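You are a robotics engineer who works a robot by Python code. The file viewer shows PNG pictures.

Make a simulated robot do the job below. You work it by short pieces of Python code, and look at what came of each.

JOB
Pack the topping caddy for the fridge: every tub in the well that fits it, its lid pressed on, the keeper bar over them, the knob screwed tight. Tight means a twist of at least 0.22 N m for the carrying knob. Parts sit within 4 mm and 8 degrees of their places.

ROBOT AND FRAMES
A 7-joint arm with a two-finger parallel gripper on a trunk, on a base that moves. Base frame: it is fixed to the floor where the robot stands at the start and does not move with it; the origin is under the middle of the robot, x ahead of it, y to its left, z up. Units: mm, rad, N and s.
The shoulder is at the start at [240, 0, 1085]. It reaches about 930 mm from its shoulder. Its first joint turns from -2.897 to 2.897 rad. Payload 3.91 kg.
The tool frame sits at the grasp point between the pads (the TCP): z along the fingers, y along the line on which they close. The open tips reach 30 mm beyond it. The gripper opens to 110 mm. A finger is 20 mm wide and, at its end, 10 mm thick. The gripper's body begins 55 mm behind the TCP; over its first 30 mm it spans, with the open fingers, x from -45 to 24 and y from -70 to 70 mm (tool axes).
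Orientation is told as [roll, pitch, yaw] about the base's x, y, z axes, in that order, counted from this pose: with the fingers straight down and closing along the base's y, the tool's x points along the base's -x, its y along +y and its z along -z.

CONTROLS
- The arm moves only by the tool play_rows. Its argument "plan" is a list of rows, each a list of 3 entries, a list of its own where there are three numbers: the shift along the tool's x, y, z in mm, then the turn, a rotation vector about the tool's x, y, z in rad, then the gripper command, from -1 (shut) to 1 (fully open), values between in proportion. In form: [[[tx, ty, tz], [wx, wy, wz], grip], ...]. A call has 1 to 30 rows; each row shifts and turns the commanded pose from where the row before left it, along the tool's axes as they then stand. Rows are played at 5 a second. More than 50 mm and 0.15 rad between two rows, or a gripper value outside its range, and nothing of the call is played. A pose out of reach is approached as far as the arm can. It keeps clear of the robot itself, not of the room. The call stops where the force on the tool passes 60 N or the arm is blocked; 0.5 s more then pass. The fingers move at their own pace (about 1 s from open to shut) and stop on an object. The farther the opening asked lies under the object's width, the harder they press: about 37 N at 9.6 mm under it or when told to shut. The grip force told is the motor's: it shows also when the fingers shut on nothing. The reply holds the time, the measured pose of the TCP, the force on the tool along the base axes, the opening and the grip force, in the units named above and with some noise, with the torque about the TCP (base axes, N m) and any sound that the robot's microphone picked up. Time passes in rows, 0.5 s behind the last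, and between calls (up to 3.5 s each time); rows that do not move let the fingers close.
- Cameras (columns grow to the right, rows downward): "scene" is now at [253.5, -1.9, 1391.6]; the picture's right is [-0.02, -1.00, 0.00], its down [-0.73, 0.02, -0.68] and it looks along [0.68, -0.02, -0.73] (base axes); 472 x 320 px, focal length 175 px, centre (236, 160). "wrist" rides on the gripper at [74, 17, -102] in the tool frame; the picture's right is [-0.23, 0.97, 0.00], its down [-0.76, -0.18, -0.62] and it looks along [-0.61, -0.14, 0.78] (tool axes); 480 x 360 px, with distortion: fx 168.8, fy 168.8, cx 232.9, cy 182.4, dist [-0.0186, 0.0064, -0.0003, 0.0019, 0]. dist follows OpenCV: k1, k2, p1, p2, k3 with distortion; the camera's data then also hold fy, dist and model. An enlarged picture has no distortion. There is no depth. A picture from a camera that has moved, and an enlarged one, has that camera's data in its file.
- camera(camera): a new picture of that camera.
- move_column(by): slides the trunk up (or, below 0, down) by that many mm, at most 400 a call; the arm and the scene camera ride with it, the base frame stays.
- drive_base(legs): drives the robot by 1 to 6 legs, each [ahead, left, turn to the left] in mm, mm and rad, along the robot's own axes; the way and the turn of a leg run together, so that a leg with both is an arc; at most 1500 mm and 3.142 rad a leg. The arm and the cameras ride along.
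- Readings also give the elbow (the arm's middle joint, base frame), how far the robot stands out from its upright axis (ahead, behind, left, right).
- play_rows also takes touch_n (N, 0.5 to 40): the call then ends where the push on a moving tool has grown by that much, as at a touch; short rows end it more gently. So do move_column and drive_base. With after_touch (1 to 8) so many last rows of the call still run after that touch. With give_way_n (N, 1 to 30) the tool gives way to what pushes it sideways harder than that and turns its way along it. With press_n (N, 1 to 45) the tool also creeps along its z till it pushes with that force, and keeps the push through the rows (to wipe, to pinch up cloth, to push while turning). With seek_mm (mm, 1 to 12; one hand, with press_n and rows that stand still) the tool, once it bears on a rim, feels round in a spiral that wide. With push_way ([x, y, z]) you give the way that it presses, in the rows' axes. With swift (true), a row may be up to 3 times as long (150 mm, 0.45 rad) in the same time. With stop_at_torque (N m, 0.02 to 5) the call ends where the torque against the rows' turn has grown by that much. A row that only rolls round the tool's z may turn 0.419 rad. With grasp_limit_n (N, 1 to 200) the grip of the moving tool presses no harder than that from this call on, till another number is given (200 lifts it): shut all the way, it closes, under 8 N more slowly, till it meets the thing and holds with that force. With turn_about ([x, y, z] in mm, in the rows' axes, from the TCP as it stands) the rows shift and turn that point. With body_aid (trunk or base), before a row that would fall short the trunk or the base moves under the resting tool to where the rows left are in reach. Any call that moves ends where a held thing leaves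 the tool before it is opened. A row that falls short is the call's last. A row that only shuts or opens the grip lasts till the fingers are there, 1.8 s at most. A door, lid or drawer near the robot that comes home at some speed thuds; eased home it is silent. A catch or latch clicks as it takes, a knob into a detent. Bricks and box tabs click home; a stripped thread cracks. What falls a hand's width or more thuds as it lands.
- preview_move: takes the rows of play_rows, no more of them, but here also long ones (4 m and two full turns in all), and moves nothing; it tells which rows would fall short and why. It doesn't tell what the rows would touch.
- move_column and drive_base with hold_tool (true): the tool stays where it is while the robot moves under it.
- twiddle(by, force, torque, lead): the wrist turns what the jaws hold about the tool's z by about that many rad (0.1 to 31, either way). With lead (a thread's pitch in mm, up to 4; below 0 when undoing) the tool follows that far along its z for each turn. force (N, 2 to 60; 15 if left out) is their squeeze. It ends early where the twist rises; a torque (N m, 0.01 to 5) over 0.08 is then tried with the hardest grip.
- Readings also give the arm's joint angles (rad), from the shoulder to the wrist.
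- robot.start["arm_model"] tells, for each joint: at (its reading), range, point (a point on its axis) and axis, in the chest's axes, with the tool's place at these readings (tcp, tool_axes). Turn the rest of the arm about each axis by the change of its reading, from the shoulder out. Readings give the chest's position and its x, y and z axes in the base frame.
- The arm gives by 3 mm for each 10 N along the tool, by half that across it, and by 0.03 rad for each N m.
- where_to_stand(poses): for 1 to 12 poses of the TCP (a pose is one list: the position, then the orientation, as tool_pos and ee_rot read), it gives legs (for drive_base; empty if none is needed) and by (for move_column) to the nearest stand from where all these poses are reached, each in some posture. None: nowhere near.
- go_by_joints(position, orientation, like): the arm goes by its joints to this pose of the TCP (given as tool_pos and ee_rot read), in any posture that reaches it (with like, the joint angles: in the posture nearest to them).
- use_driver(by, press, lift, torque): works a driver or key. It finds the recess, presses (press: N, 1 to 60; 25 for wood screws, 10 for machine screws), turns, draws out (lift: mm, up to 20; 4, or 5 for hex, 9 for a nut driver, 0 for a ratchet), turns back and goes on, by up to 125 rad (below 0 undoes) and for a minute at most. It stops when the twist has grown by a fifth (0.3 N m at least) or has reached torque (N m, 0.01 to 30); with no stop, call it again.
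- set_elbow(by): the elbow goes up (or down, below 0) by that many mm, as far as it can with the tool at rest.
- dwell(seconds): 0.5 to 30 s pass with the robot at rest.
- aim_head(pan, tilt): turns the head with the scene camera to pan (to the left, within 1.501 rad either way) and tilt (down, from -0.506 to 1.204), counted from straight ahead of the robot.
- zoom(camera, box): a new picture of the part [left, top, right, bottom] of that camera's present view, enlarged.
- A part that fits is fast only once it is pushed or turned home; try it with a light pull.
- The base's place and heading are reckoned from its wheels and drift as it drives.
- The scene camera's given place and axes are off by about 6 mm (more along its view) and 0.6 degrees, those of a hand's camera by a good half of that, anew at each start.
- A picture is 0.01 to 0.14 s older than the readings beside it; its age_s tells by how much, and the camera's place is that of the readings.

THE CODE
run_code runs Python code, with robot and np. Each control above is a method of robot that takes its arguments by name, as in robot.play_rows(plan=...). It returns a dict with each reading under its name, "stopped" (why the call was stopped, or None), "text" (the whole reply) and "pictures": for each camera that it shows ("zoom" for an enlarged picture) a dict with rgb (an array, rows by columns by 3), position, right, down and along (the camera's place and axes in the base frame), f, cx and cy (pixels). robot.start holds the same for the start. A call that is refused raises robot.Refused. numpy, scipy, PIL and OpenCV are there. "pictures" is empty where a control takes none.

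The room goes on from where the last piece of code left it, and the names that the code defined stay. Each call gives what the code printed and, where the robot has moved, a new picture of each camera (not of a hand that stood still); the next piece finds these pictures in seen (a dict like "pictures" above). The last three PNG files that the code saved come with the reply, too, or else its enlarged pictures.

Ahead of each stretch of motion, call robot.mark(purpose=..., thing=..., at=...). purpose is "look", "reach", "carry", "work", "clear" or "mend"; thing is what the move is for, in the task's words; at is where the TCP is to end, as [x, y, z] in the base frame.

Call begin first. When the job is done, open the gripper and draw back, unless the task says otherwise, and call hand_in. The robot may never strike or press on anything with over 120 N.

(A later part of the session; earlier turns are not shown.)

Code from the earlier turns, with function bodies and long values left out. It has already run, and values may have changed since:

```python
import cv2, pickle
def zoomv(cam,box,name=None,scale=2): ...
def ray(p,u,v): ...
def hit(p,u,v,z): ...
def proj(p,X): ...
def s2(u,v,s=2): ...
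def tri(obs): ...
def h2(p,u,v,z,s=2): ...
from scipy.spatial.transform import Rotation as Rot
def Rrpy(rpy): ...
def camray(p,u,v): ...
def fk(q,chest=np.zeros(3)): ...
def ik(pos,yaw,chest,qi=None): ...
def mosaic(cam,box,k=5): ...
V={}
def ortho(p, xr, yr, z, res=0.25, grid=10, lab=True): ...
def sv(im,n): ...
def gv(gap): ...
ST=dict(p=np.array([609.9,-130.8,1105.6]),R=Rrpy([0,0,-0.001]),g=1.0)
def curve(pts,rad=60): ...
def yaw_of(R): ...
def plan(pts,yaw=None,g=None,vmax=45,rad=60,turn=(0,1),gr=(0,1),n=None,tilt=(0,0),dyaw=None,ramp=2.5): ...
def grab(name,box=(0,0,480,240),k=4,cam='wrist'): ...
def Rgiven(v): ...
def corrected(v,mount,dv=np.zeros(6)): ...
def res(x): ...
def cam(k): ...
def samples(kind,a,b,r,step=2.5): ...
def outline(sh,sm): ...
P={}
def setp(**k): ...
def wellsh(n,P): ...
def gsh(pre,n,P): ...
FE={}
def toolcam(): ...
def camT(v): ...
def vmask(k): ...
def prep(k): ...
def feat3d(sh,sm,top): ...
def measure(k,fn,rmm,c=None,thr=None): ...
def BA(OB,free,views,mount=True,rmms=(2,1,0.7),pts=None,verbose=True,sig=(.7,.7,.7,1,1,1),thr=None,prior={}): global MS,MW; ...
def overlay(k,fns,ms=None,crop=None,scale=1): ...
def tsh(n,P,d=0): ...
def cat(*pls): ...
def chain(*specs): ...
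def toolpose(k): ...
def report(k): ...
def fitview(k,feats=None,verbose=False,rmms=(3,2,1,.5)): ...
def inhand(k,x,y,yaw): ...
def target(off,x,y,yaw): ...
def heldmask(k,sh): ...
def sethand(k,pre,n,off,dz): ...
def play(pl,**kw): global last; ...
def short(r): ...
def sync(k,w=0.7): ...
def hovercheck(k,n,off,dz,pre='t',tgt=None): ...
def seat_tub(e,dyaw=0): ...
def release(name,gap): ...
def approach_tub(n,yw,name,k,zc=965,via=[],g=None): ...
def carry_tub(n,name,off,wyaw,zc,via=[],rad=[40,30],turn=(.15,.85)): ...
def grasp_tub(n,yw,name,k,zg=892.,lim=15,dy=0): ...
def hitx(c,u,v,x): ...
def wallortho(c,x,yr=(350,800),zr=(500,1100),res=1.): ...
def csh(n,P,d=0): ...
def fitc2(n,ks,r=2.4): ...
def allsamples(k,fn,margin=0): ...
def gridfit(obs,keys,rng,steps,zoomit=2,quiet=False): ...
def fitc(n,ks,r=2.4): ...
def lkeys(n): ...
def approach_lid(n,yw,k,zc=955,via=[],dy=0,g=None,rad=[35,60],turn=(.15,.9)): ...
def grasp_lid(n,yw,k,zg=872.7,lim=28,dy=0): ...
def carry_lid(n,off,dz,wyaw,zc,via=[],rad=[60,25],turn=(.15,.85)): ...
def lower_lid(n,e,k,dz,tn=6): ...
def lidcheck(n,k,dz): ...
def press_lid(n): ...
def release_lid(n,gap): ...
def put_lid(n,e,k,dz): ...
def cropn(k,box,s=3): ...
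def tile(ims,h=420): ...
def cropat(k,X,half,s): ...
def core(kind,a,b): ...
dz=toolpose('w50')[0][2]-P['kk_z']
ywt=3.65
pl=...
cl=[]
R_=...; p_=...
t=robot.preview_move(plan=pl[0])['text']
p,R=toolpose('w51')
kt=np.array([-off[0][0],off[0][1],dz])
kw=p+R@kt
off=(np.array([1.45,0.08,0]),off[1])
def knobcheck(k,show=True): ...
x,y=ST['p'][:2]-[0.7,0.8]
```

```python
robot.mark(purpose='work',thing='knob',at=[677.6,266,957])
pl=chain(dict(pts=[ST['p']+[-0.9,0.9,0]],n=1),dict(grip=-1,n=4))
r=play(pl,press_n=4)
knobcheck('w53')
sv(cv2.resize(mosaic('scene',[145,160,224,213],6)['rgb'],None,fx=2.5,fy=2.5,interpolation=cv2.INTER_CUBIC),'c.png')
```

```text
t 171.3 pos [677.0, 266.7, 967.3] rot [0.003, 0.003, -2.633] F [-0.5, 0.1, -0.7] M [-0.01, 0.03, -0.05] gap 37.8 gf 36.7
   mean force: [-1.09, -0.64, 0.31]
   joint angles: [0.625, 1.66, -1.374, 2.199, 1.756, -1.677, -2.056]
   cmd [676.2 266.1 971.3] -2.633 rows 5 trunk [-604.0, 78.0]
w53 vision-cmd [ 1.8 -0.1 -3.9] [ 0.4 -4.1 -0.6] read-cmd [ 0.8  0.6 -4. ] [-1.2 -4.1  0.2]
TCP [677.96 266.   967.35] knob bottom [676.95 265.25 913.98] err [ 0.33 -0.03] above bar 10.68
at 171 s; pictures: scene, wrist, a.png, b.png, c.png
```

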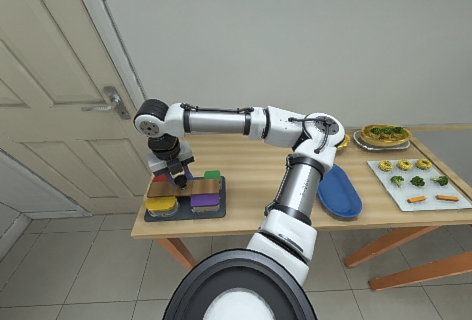

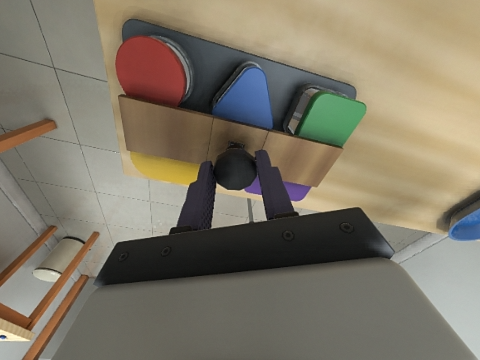

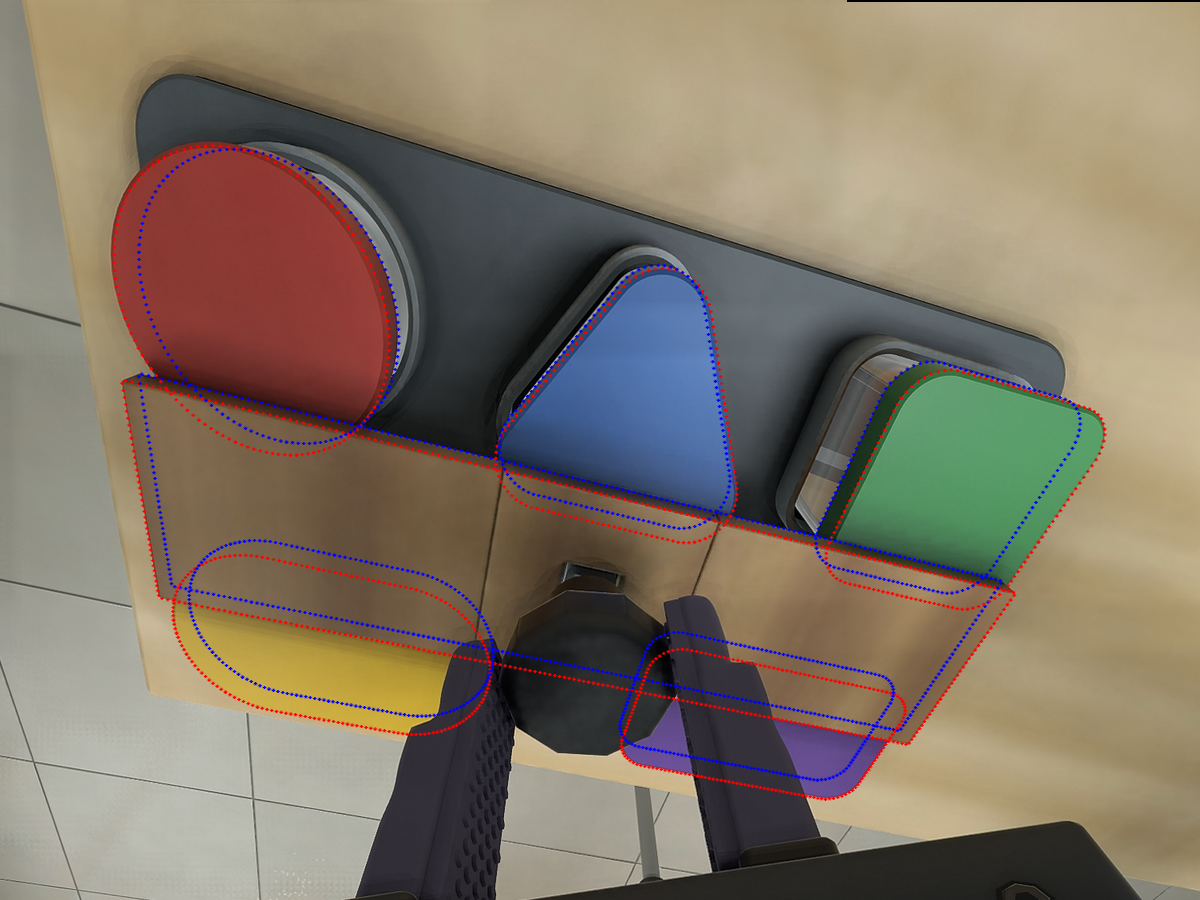

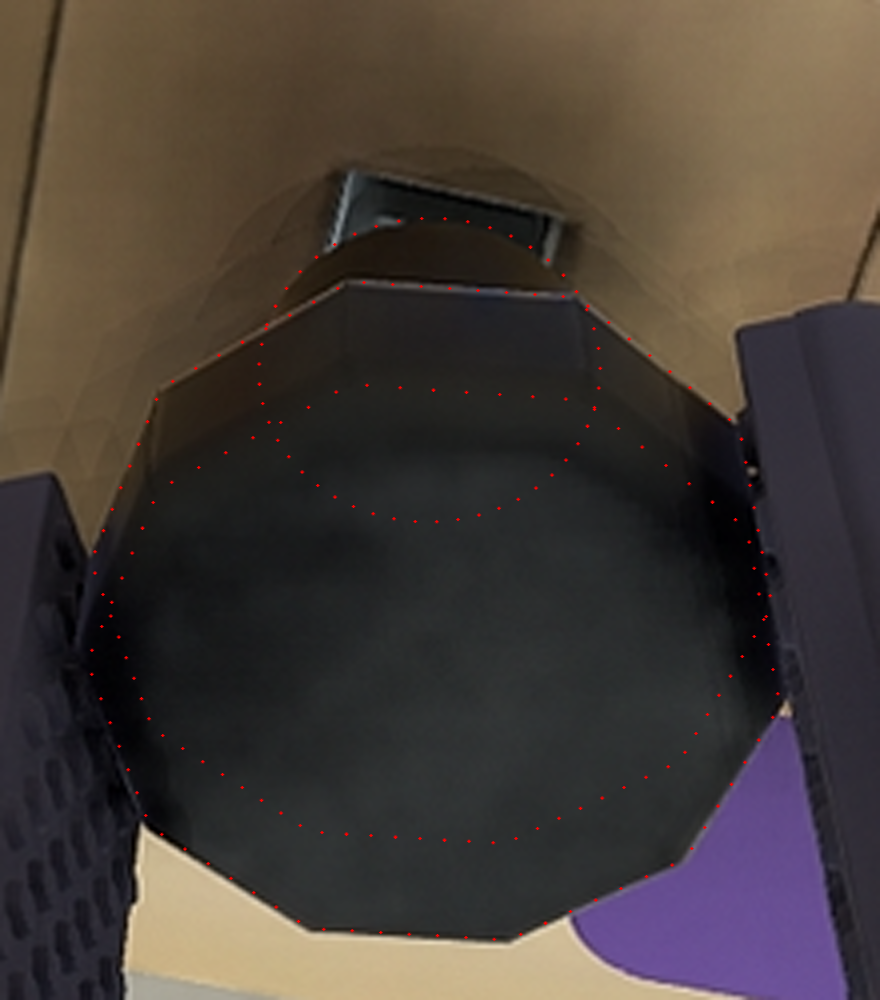

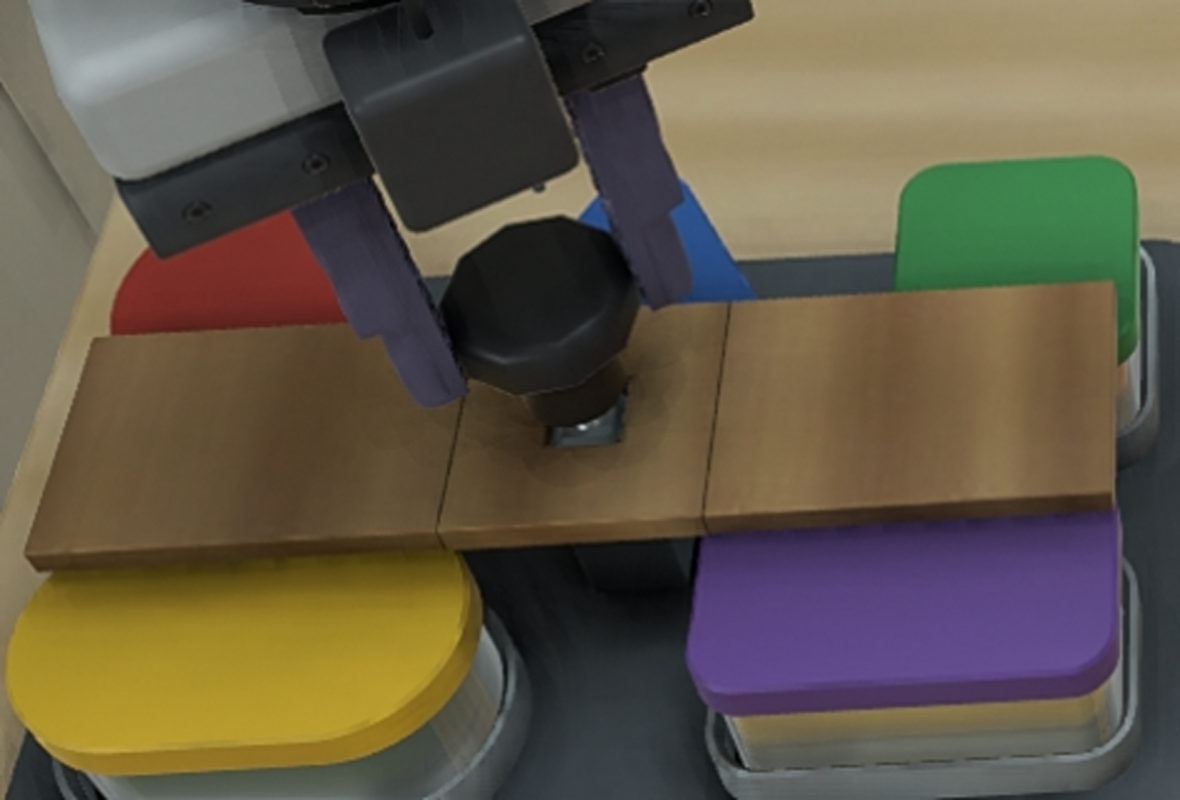

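```python
r=play(chain(dict(grip=-1,n=7)),press_n=7)
knobcheck('w54')
sv(cv2.resize(mosaic('scene',[145,160,224,213],6)['rgb'],None,fx=2.5,fy=2.5,interpolation=cv2.INTER_CUBIC),'c.png')
print(r['text'])
```

```text
t 173.0 pos [677.4, 268.1, 963.6] rot [0.003, 0.001, -2.632] F [-2.8, -1.0, 4.3] M [-0.04, 0.01, -0.01] gap 37.8 gf 36.6
   mean force: [-1.26, -0.21, 4.29]
   joint angles: [0.625, 1.651, -1.386, 2.203, 1.744, -1.674, -2.056]
   cmd [676.2 266.1 971.3] -2.633 rows 7 trunk [-604.0, 78.0]
w54 vision-cmd [ 1.3 -0.6 -9.4] [ 0.  -3.5 -0.3] read-cmd [ 1.2  2.  -7.7] [-2.1 -2.3  1.2]
TCP [677.5  265.54 961.87] knob bottom [676.46 264.77 908.51] err [-0.17 -0.5 ] above bar 5.21
time: 173.0
tool_pos: [677.4, 268.1, 963.6]
ee_rot: [0.003, 0.001, -2.632]
ft_force: [-2.8, -1.0, 4.3]
mean force: [-1.26, -0.21, 4.29]
ft_torque: [-0.04, 0.01, -0.01]
finger_gap: 37.8
grip_force: 36.6
joint angles: [0.625, 1.651, -1.386, 2.203, 1.744, -1.674, -2.056]
elbow: [650.6, -91.3, 1123.3]
joints allow a turn about the tool's z of: [5.236, -0.873]
trunk travel left (down, up): [-604.0, 78.0]
robot x, y, heading: [96.3, 90.0, -0.005]
stands out: [674.0, 340.0, 340.0, 340.0]
chest position: [239.6, 90.0, 1089.3]
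chest axes: [[1.0, 0.0004, 0.0005], [-0.0004, 1.0, 0.0001], [-0.0005, -0.0001, 1.0]]
head pan, tilt: [-0.023, 0.824]
at 173 s; pictures: scene, wrist, a.png, b.png, c.png
```

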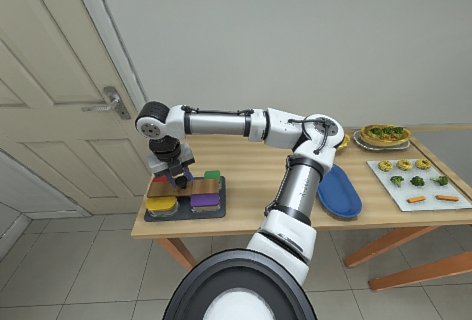

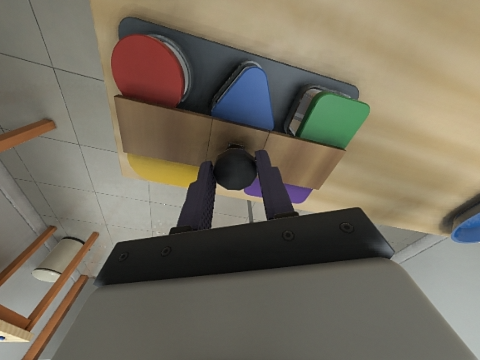

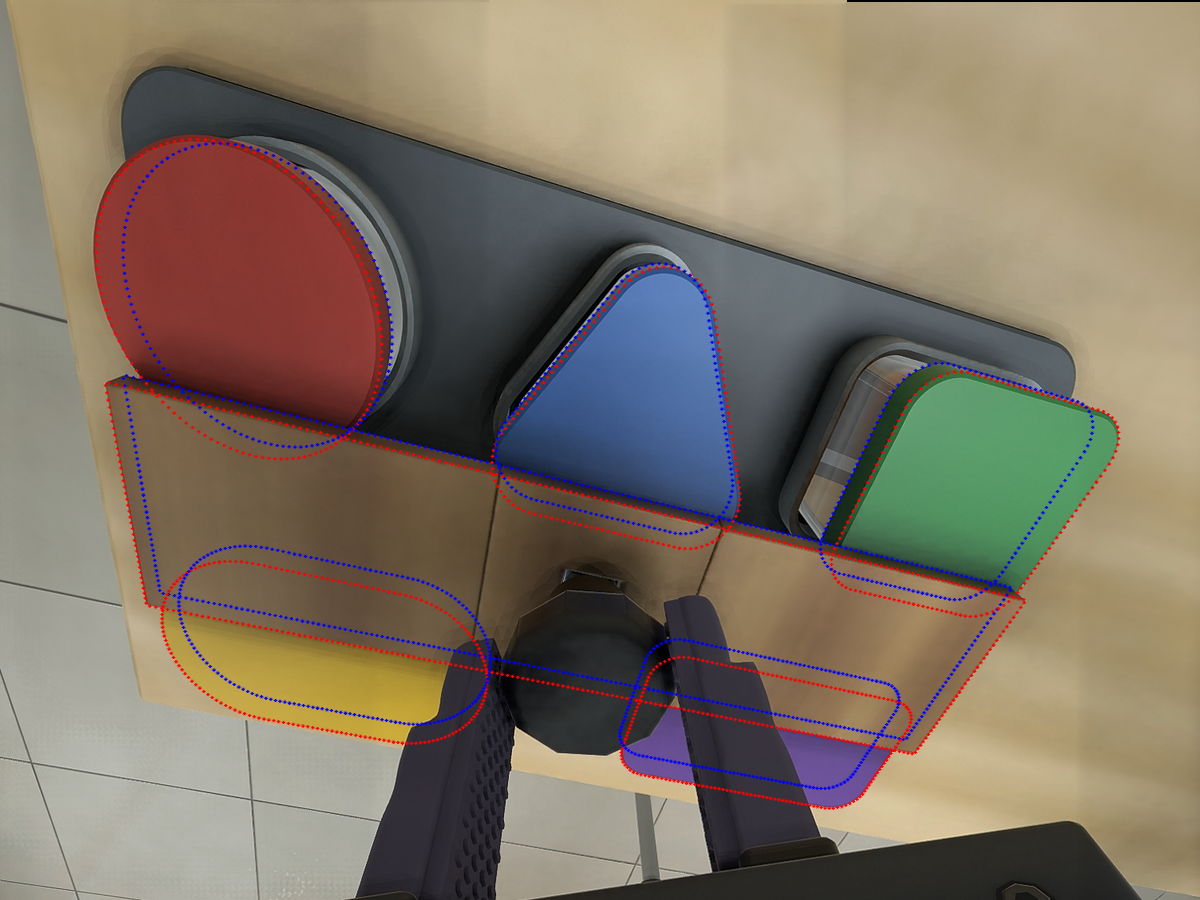

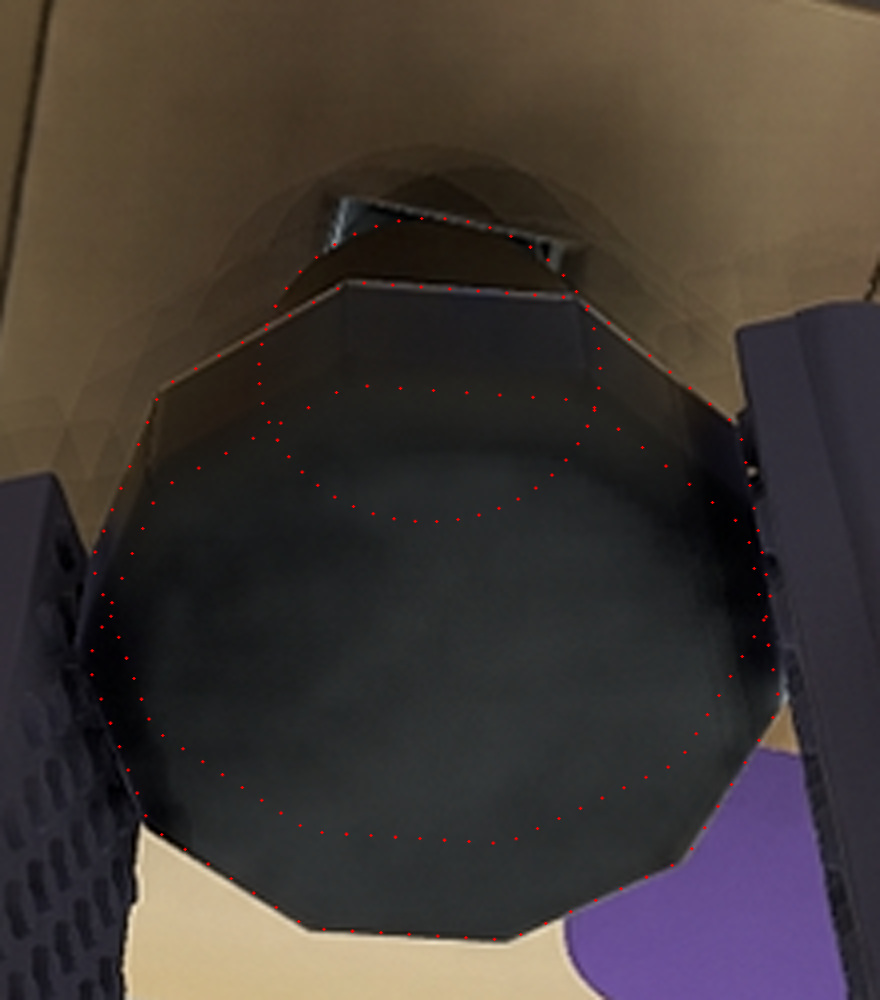

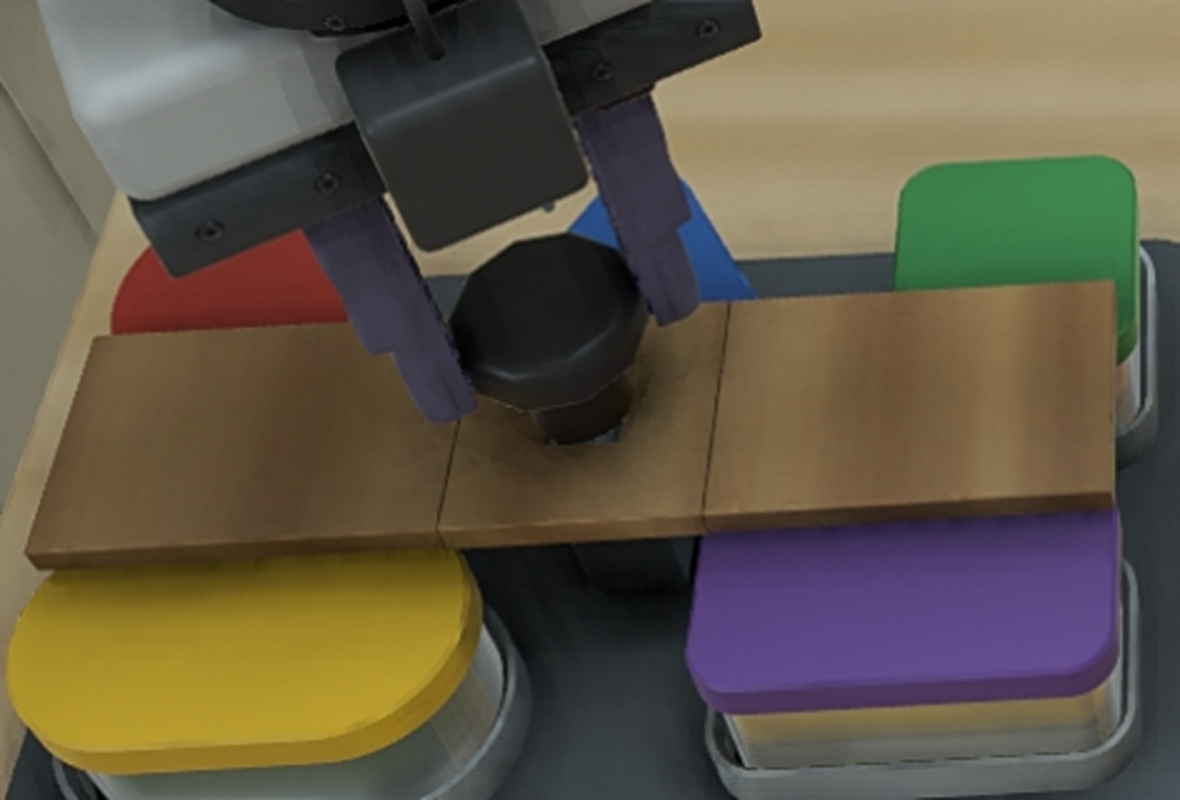

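```python
def turnplan(steps,g=-1,about=np.zeros(3),sink=0):
    rows=[[[0,0,round(sink*s/(2*np.pi),4)],[0,0,float(s)],g] for s in steps];tot=sum(steps)
    c=ST['p']+ST['R']@about;R=ST['R']@Rot.from_rotvec([0,0,tot]).as_matrix()
    return rows,c-R@about+R@[0,0,sink*tot/(2*np.pi)],R,g
ST['p'][2]=960.
about=np.array([-1.4,0.05,0])
steps=[0.12,0.25]+[0.36]*11+[0.28,0.14]
pl=turnplan(steps,about=about)
print(sum(steps),robot.preview_move(plan=pl[0])['text'])
r=play(pl,press_n=6,stop_at_torque=0.15,turn_about=about.tolist())
knobcheck('w55')
sv(cv2.resize(mosaic('scene',[145,160,224,213],6)['rgb'],None,fx=2.5,fy=2.5,interpolation=cv2.INTER_CUBIC),'c.png')
```

```text
4.75 every row is in reach
t 176.5 pos [675.8, 266.9, 961.0] rot [0.002, 0.004, -1.099] F [-2.7, -0.3, 5.1] M [-0.02, 0.0, 0.04] gap 37.8 gf 36.7
   joint angles: [0.66, 1.906, -1.511, 2.21, 1.876, -1.415, 2.637]
   cmd [674.3 266.6 960. ] -1.1 rows 15 trunk [-604.0, 78.0]
w55 vision-cmd [ 1.1 -0.6  0.5] [ 1.3 -5.5  1.3] read-cmd [1.5 0.3 1. ] [4.5 0.  1. ]
TCP [675.35 266.01 960.52] knob bottom [676.37 264.83 907.16] err [-0.25 -0.44] above bar 3.86
at 176 s; pictures: scene, wrist, a.png, b.png, c.png
```

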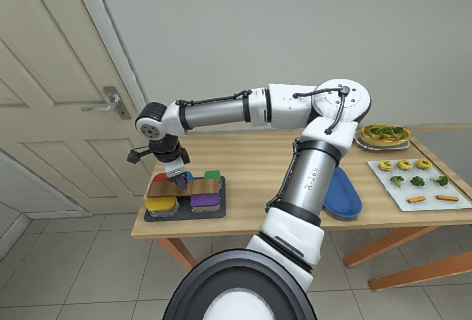

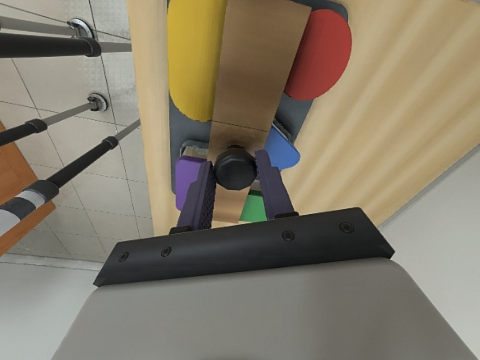

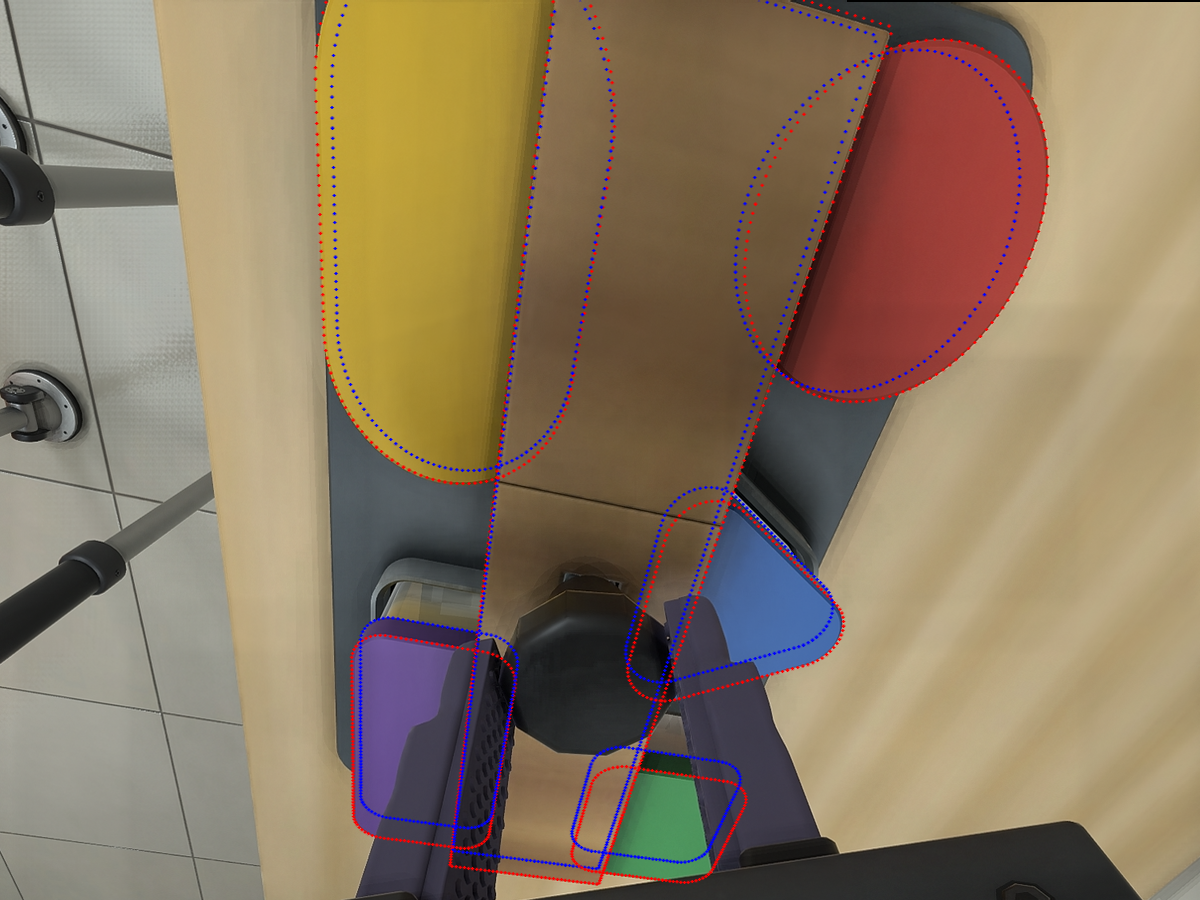

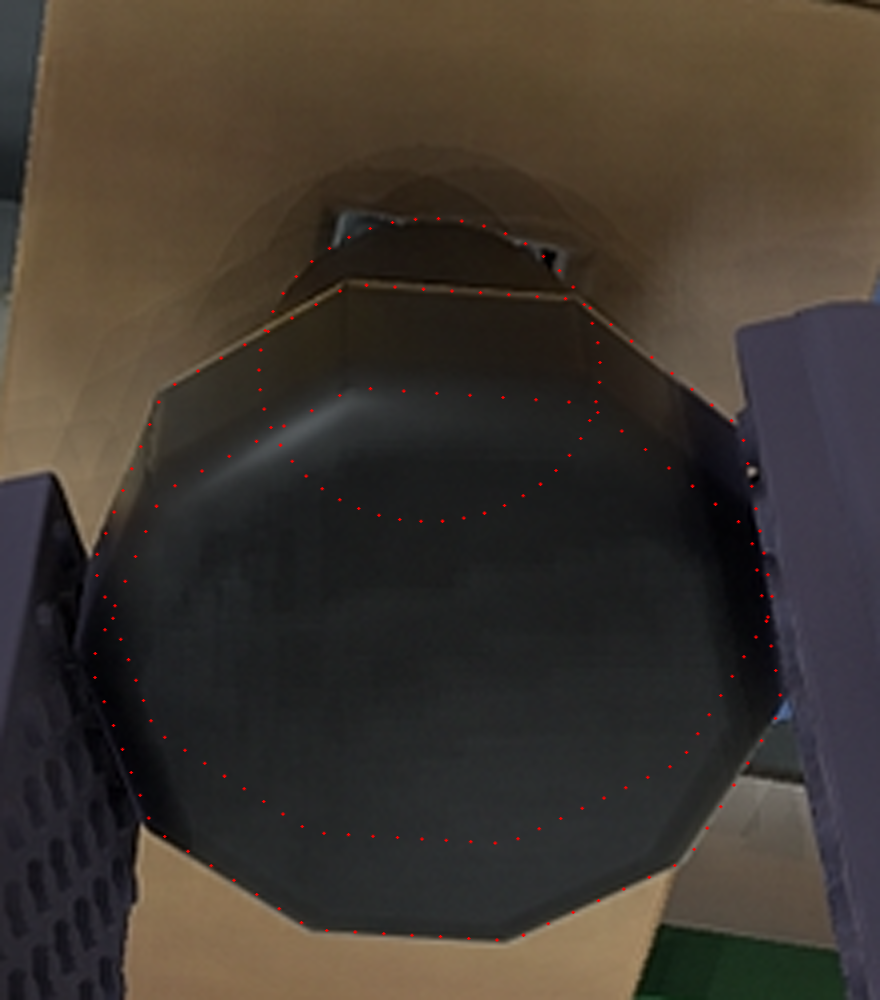

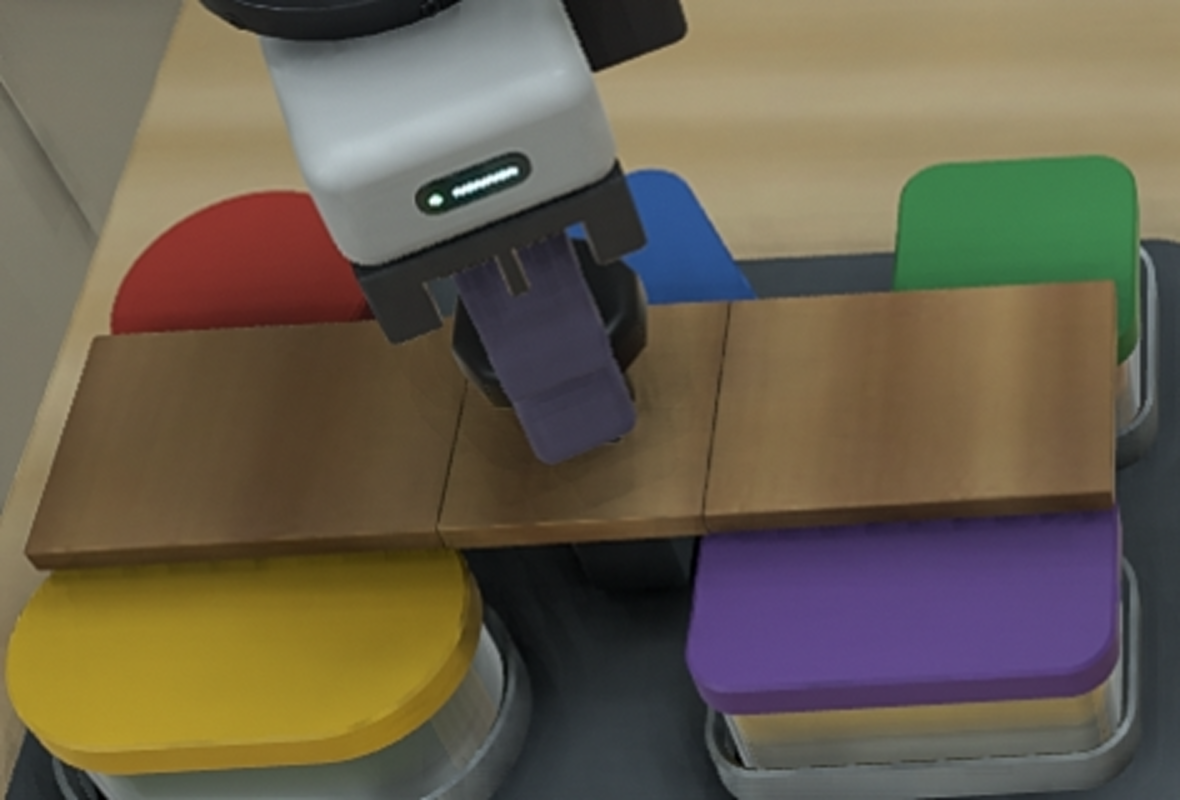

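```python
def rewind(ang,shift=np.zeros(3),gap=50):
    n=int(np.ceil((ang-0.14-0.25-0.25-0.12)/0.41));mid=(ang-0.76)/n
    st=[0.14,0.25]+[mid]*n+[0.25,0.12]
    rows=[[[0,0,0],[0,0,0],gv(gap)]]+[[[0,0,0],[0,0,-float(s)],gv(gap)] for s in st]
    rows[1][0]=(ST['R'].T@shift).round(3).tolist()
    return rows,ST['p']+shift,ST['R']@Rot.from_rotvec([0,0,-ang]).as_matrix(),gv(gap)
robot.mark(purpose='work',thing='knob',at=[676.6,265.3,957])
pl=rewind(8*np.pi/5,np.array([0.7,-0.9,1.0]))
t=robot.preview_move(plan=pl[0])['text'];print(t);assert t.startswith('every')
r=play(pl)
r=play(chain(dict(grip=-1)),grasp_limit_n=14)
def knobfit(k):
    grab(k);V[k]['hide']=[[(835,570),(1040,570),(1040,770),(835,770)]]
    fitview(k,['bar2','mS','mQ','mT','mO','mR','pl'],verbose=False,rmms=(2.5,1.5,1,.5));V[k]['hide']=[]
    p,R=toolpose(k);setp(kk_x=P['po_x'],kk_y=P['po_y'],kk_yaw=yaw_of(R)+off[1])
    ob=[(k,f) for f in('kkb','kkt','kks')]
    gridfit(ob,['kk_z','kk_yaw'],[3.6,0.3],[.3,.03],quiet=True);gridfit(ob,['kk_x','kk_y','kk_z'],[.6,.6,.6],[.2,.2,.2],zoomit=1,quiet=True)
    print('TCP',p.round(2),'knob',round(P['kk_x'],2),round(P['kk_y'],2),'above bar',round(P['kk_z']-903.3,2),'yaw in hand',round((P['kk_yaw']-yaw_of(R)-off[1]),3))
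    sv(overlay(k,['kkb','kkt','kks'],crop=[830,520,1050,770],scale=4),'b.png')
knobfit('w56')
```

```text
every row is in reach
t 181.1 pos [676.0, 266.5, 959.2] rot [0.002, -0.001, -2.36] F [0.6, 0.3, -0.1] M [-0.01, -0.01, -0.01] gap 49.6 gf 0.1
   joint angles: [0.623, 1.649, -1.377, 2.201, 1.752, -1.681, -2.33]
   cmd [675.  265.7 961. ] -2.357 rows 16 trunk [-604.0, 78.0]
t 182.8 pos [676.0, 266.5, 959.1] rot [0.002, -0.001, -2.36] F [-0.3, 0.1, 0.2] M [0.01, -0.01, -0.05] gap 38.7 gf 11.5
   mean force: [0.01, 0.1, 0.04]
   joint angles: [0.623, 1.648, -1.377, 2.201, 1.751, -1.682, -2.33]
   cmd [675.  265.7 961. ] -2.357 rows 1 trunk [-599.0, 83.0]
w56 vision-cmd [ 2.4  0.1 -1.7] [ 1.9 -0.2 -3.2] read-cmd [ 1.   0.8 -1.9] [-2.1 -0.7 -3.4]
TCP [677.35 265.82 959.28] knob 676.22 264.87 above bar 4.56 yaw in hand 0.03
at 183 s; pictures: scene, wrist, b.png
```

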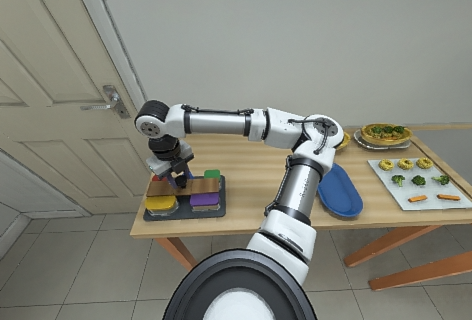

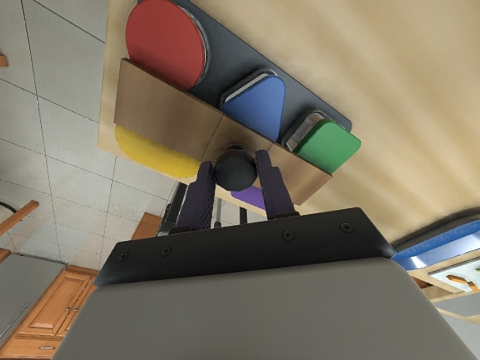

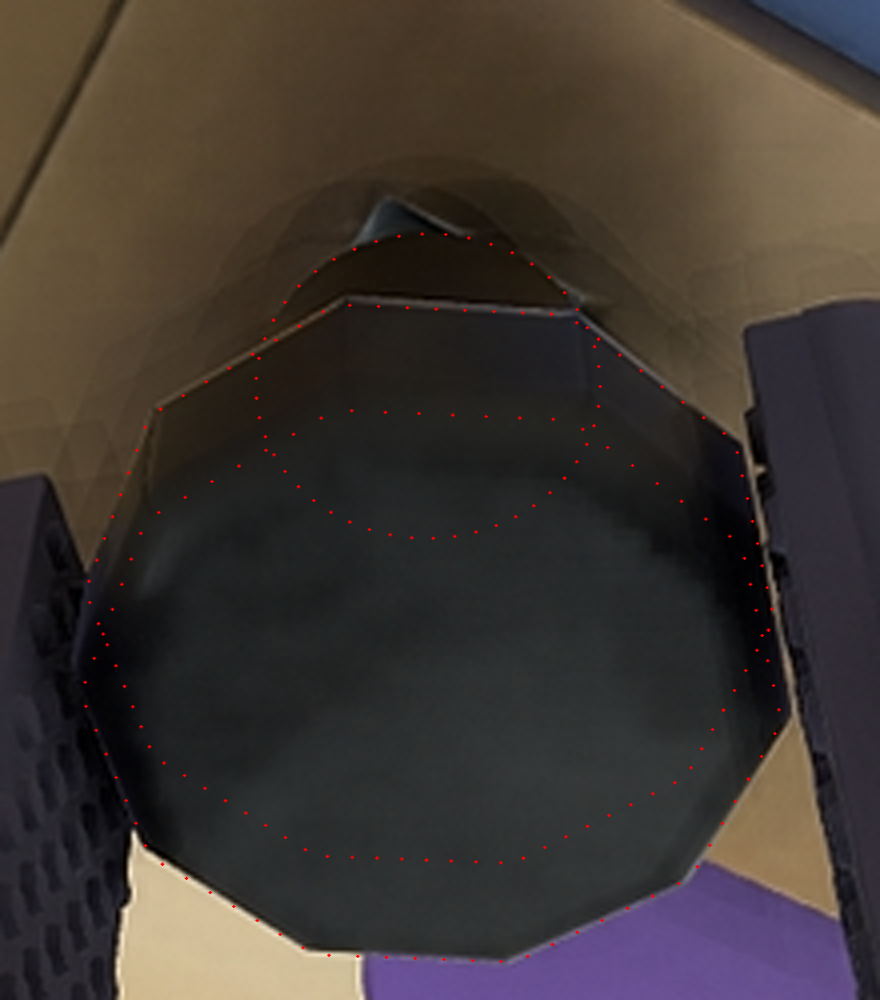

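```python
robot.mark(purpose='work',thing='knob',at=[675.0,265.7,959.0])
steps=[0.12,0.25]+[0.35]*12+[0.28,0.14]
print(sum(steps))
pl=turnplan(steps,about=about)
r=play(pl,press_n=3,stop_at_torque=0.1,turn_about=about.tolist())
print(r['text'])
```

```text
4.99
t 186.4 pos [675.8, 266.4, 958.4] rot [0.001, 0.001, -1.072] F [0.5, 0.6, 2.9] M [-0.01, -0.01, 0.06] gap 38.7 gf 11.0
   joint angles: [0.661, 1.937, -1.518, 2.208, 1.899, -1.395, 2.597]
   cmd [673.3 265.9 961. ] -1.063 rows 16 trunk [-599.0, 83.0]
time: 186.4
tool_pos: [675.8, 266.4, 958.4]
ee_rot: [0.001, 0.001, -1.072]
ft_force: [0.5, 0.6, 2.9]
ft_torque: [-0.01, -0.01, 0.06]
finger_gap: 38.7
grip_force: 11.0
joint angles: [0.661, 1.937, -1.518, 2.208, 1.899, -1.395, 2.597]
elbow: [625.8, -87.3, 1215.1]
joints allow a turn about the tool's z of: [0.349, -5.585]
trunk travel left (down, up): [-599.0, 83.0]
robot x, y, heading: [96.4, 89.9, -0.005]
stands out: [636.0, 340.0, 340.0, 340.0]
chest position: [240.1, 90.4, 1085.2]
chest axes: [[1.0, 0.0003, 0.0001], [-0.0003, 1.0, 0.0], [-0.0001, 0.0, 1.0]]
head pan, tilt: [-0.023, 0.824]
at 186 s; pictures: scene, wrist
```

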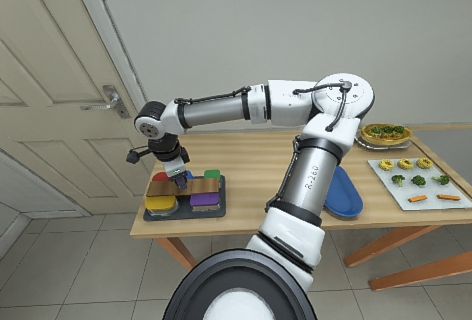

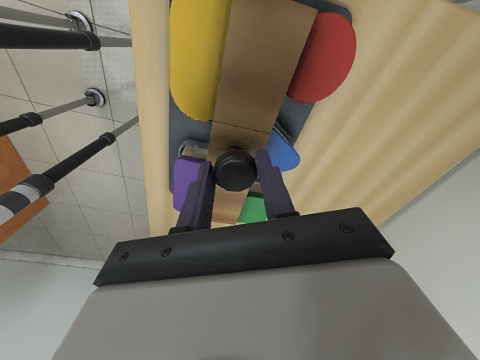

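```python
knobfit('w57')
sv(mosaic('scene',[145,160,224,213],6),'a.png') if False else None
```

```text
w57 vision-cmd [ 2.   0.2 -3.2] [-1.7 -4.2 -5.5] read-cmd [ 2.5  0.5 -2.6] [ 1.4 -0.4 -8.5]
TCP [675.27 266.09 957.81] knob 676.22 264.67 above bar 2.86 yaw in hand -0.05
at 186 s; pictures: b.png
```

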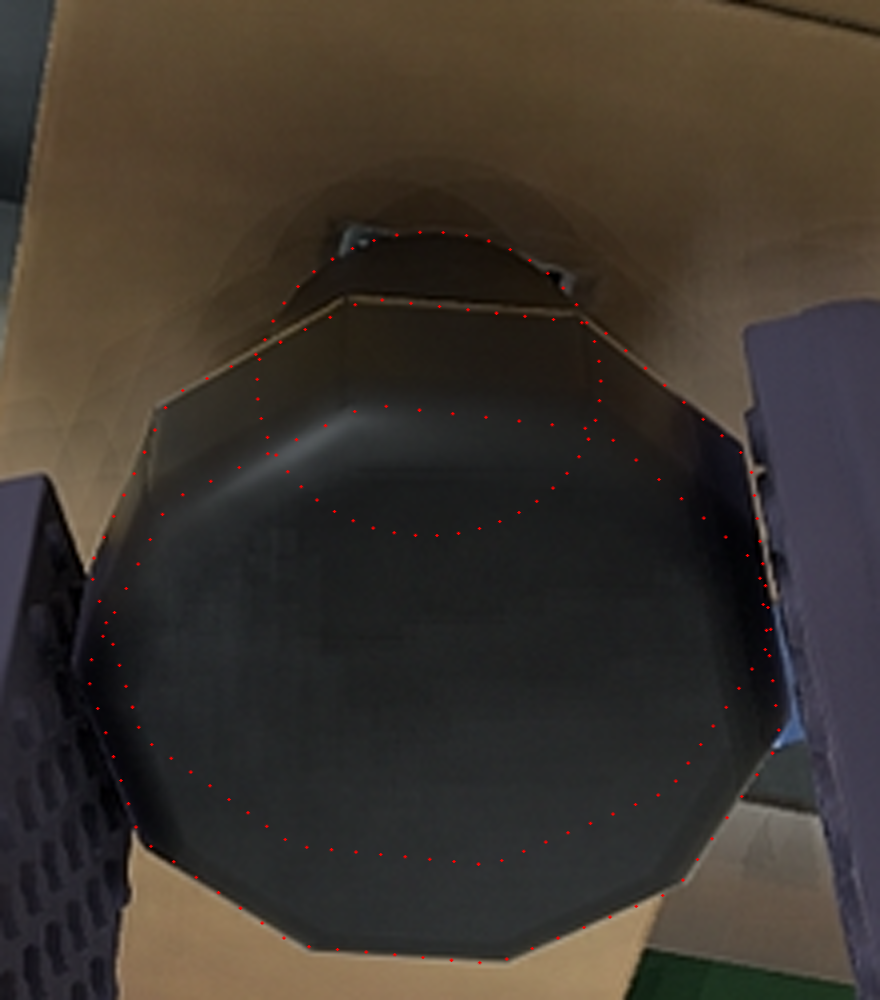

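```python
c=ST['p']+ST['R']@about
shift=np.array([c[0]-ST['p'][0],c[1]-ST['p'][1],0.]);print(c,shift)
robot.mark(purpose='work',thing='knob',at=[676.0,265.0,957.5])
play(rewind(8*np.pi/5,shift));about=np.zeros(3)
r=play(chain(dict(grip=-1)),grasp_limit_n=14)
if abs(r['finger_gap']-38.7)<1.0 and np.linalg.norm(r['ft_force'])<5 and r["joints allow a turn about the tool's z of"][0]>5.2:
    steps=[0.12,0.25]+[0.35]*12+[0.28,0.14]
    r=play(turnplan(steps),press_n=3,stop_at_torque=0.1)
    print(r['stopped'])
    knobfit('w58')
else: print(r['text'])
```

```text
[674.03055017 264.70254979 961.        ] [ 0.72390311 -1.19935995  0.        ]
t 190.5 pos [675.8, 265.1, 958.2] rot [0.003, -0.003, -2.319] F [0.0, 0.5, 0.0] M [0.0, 0.01, 0.02] gap 49.5 gf 0.0
   joint angles: [0.62, 1.595, -1.365, 2.21, 1.716, -1.724, -2.36]
   cmd [674.  264.7 961. ] -2.32 rows 16 trunk [-599.0, 83.0]
t 192.2 pos [676.2, 265.5, 957.5] rot [0.001, -0.003, -2.325] F [0.3, -0.3, 0.2] M [-0.01, -0.01, 0.02] gap 38.5 gf 10.8
   mean force: [-0.37, 0.25, -0.19]
   joint angles: [0.618, 1.593, -1.363, 2.21, 1.716, -1.726, -2.356]
   cmd [674.  264.7 961. ] -2.32 rows 1 trunk [-599.0, 83.0]
t 195.9 pos [676.1, 266.0, 956.8] rot [0.001, 0.002, -1.031] F [-0.4, 1.4, 3.7] M [0.04, 0.01, 0.04] gap 38.5 gf 10.6
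   joint angles: [0.654, 1.799, -1.468, 2.211, 1.813, -1.515, 2.595]
   cmd [674.  264.7 961. ] -1.027 rows 16 trunk [-599.0, 83.0]
None
w58 vision-cmd [ 2.1 -0.1 -5.5] [-0.6 -5.4 -4.5] read-cmd [ 2.1  1.3 -4.2] [ 2.2  0.2 -4.1]
TCP [676.12 264.62 955.48] knob 676.22 264.67 above bar 1.96 yaw in hand -0.01
at 196 s; pictures: scene, wrist, b.png
```

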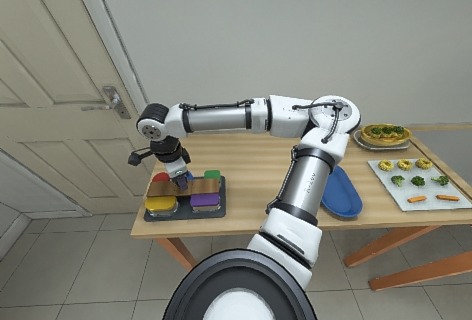

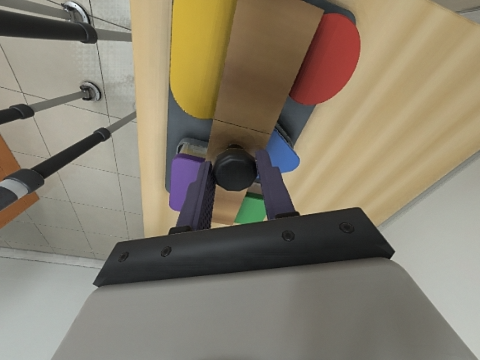

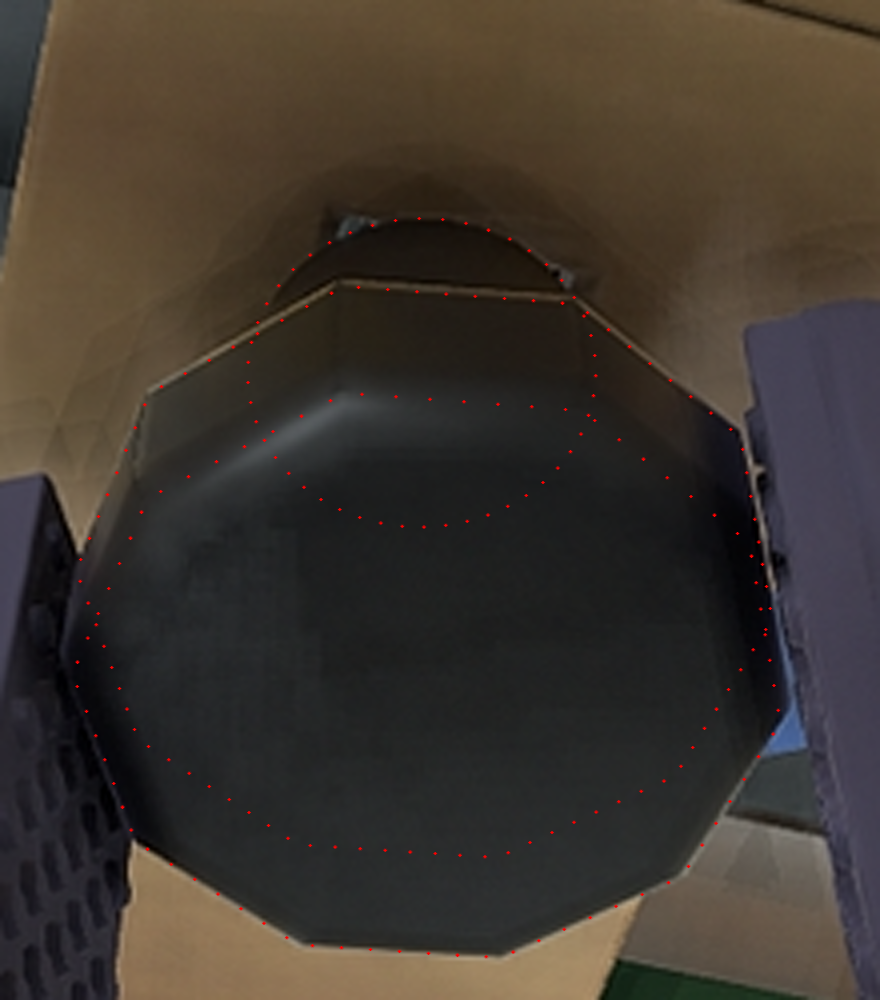

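```python
robot.mark(purpose='work',thing='knob',at=[676.0,265.0,956.0])
play(rewind(8*np.pi/5,np.array([0,0,1.0])))
r=play(chain(dict(grip=-1)),grasp_limit_n=14)
if abs(r['finger_gap']-38.7)<1.0 and np.linalg.norm(r['ft_force'])<5 and r["joints allow a turn about the tool's z of"][0]>5.2:
    steps=[0.12,0.22]+[0.28]*16+[0.18]
    print(sum(steps))
    r=play(turnplan(steps),press_n=3,stop_at_torque=0.1)
    print(r['stopped'])
    knobfit('w59')
else: print(r['text'])
```

```text
t 199.8 pos [675.4, 266.5, 957.8] rot [0.003, -0.004, -2.286] F [0.0, 0.5, 0.1] M [-0.01, -0.03, 0.02] gap 49.6 gf 0.1
   joint angles: [0.616, 1.611, -1.342, 2.203, 1.742, -1.733, -2.391]
   cmd [674.  264.7 962. ] -2.284 rows 16 trunk [-602.0, 80.0]
t 201.6 pos [675.8, 265.7, 955.9] rot [0.003, -0.004, -2.288] F [0.1, 0.0, -0.5] M [-0.02, 0.01, 0.0] gap 38.5 gf 10.9
   mean force: [0.0, -0.09, 0.09]
   joint angles: [0.618, 1.609, -1.344, 2.204, 1.738, -1.733, -2.391]
   cmd [674.  264.7 962. ] -2.284 rows 1 trunk [-592.0, 91.0]
5.0
t 205.8 pos [675.4, 265.6, 955.8] rot [0.003, 0.002, -1.005] F [3.3, 0.1, 3.5] M [-0.04, -0.02, 0.05] gap 38.5 gf 10.9
   joint angles: [0.665, 1.878, -1.478, 2.206, 1.871, -1.459, 2.545]
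   cmd [674.  264.7 962. ] -1.0 rows 19 trunk [-592.0, 91.0]
None
w59 vision-cmd [ 2.1 -0.  -7.6] [ 1.5 -7.4 -3.3] read-cmd [ 1.4  0.9 -6.2] [ 3.3 -1.5 -4.6]
TCP [676.16 264.67 954.36] knob 676.42 264.67 above bar 0.46 yaw in hand -0.03
at 206 s; pictures: scene, wrist, b.png
```

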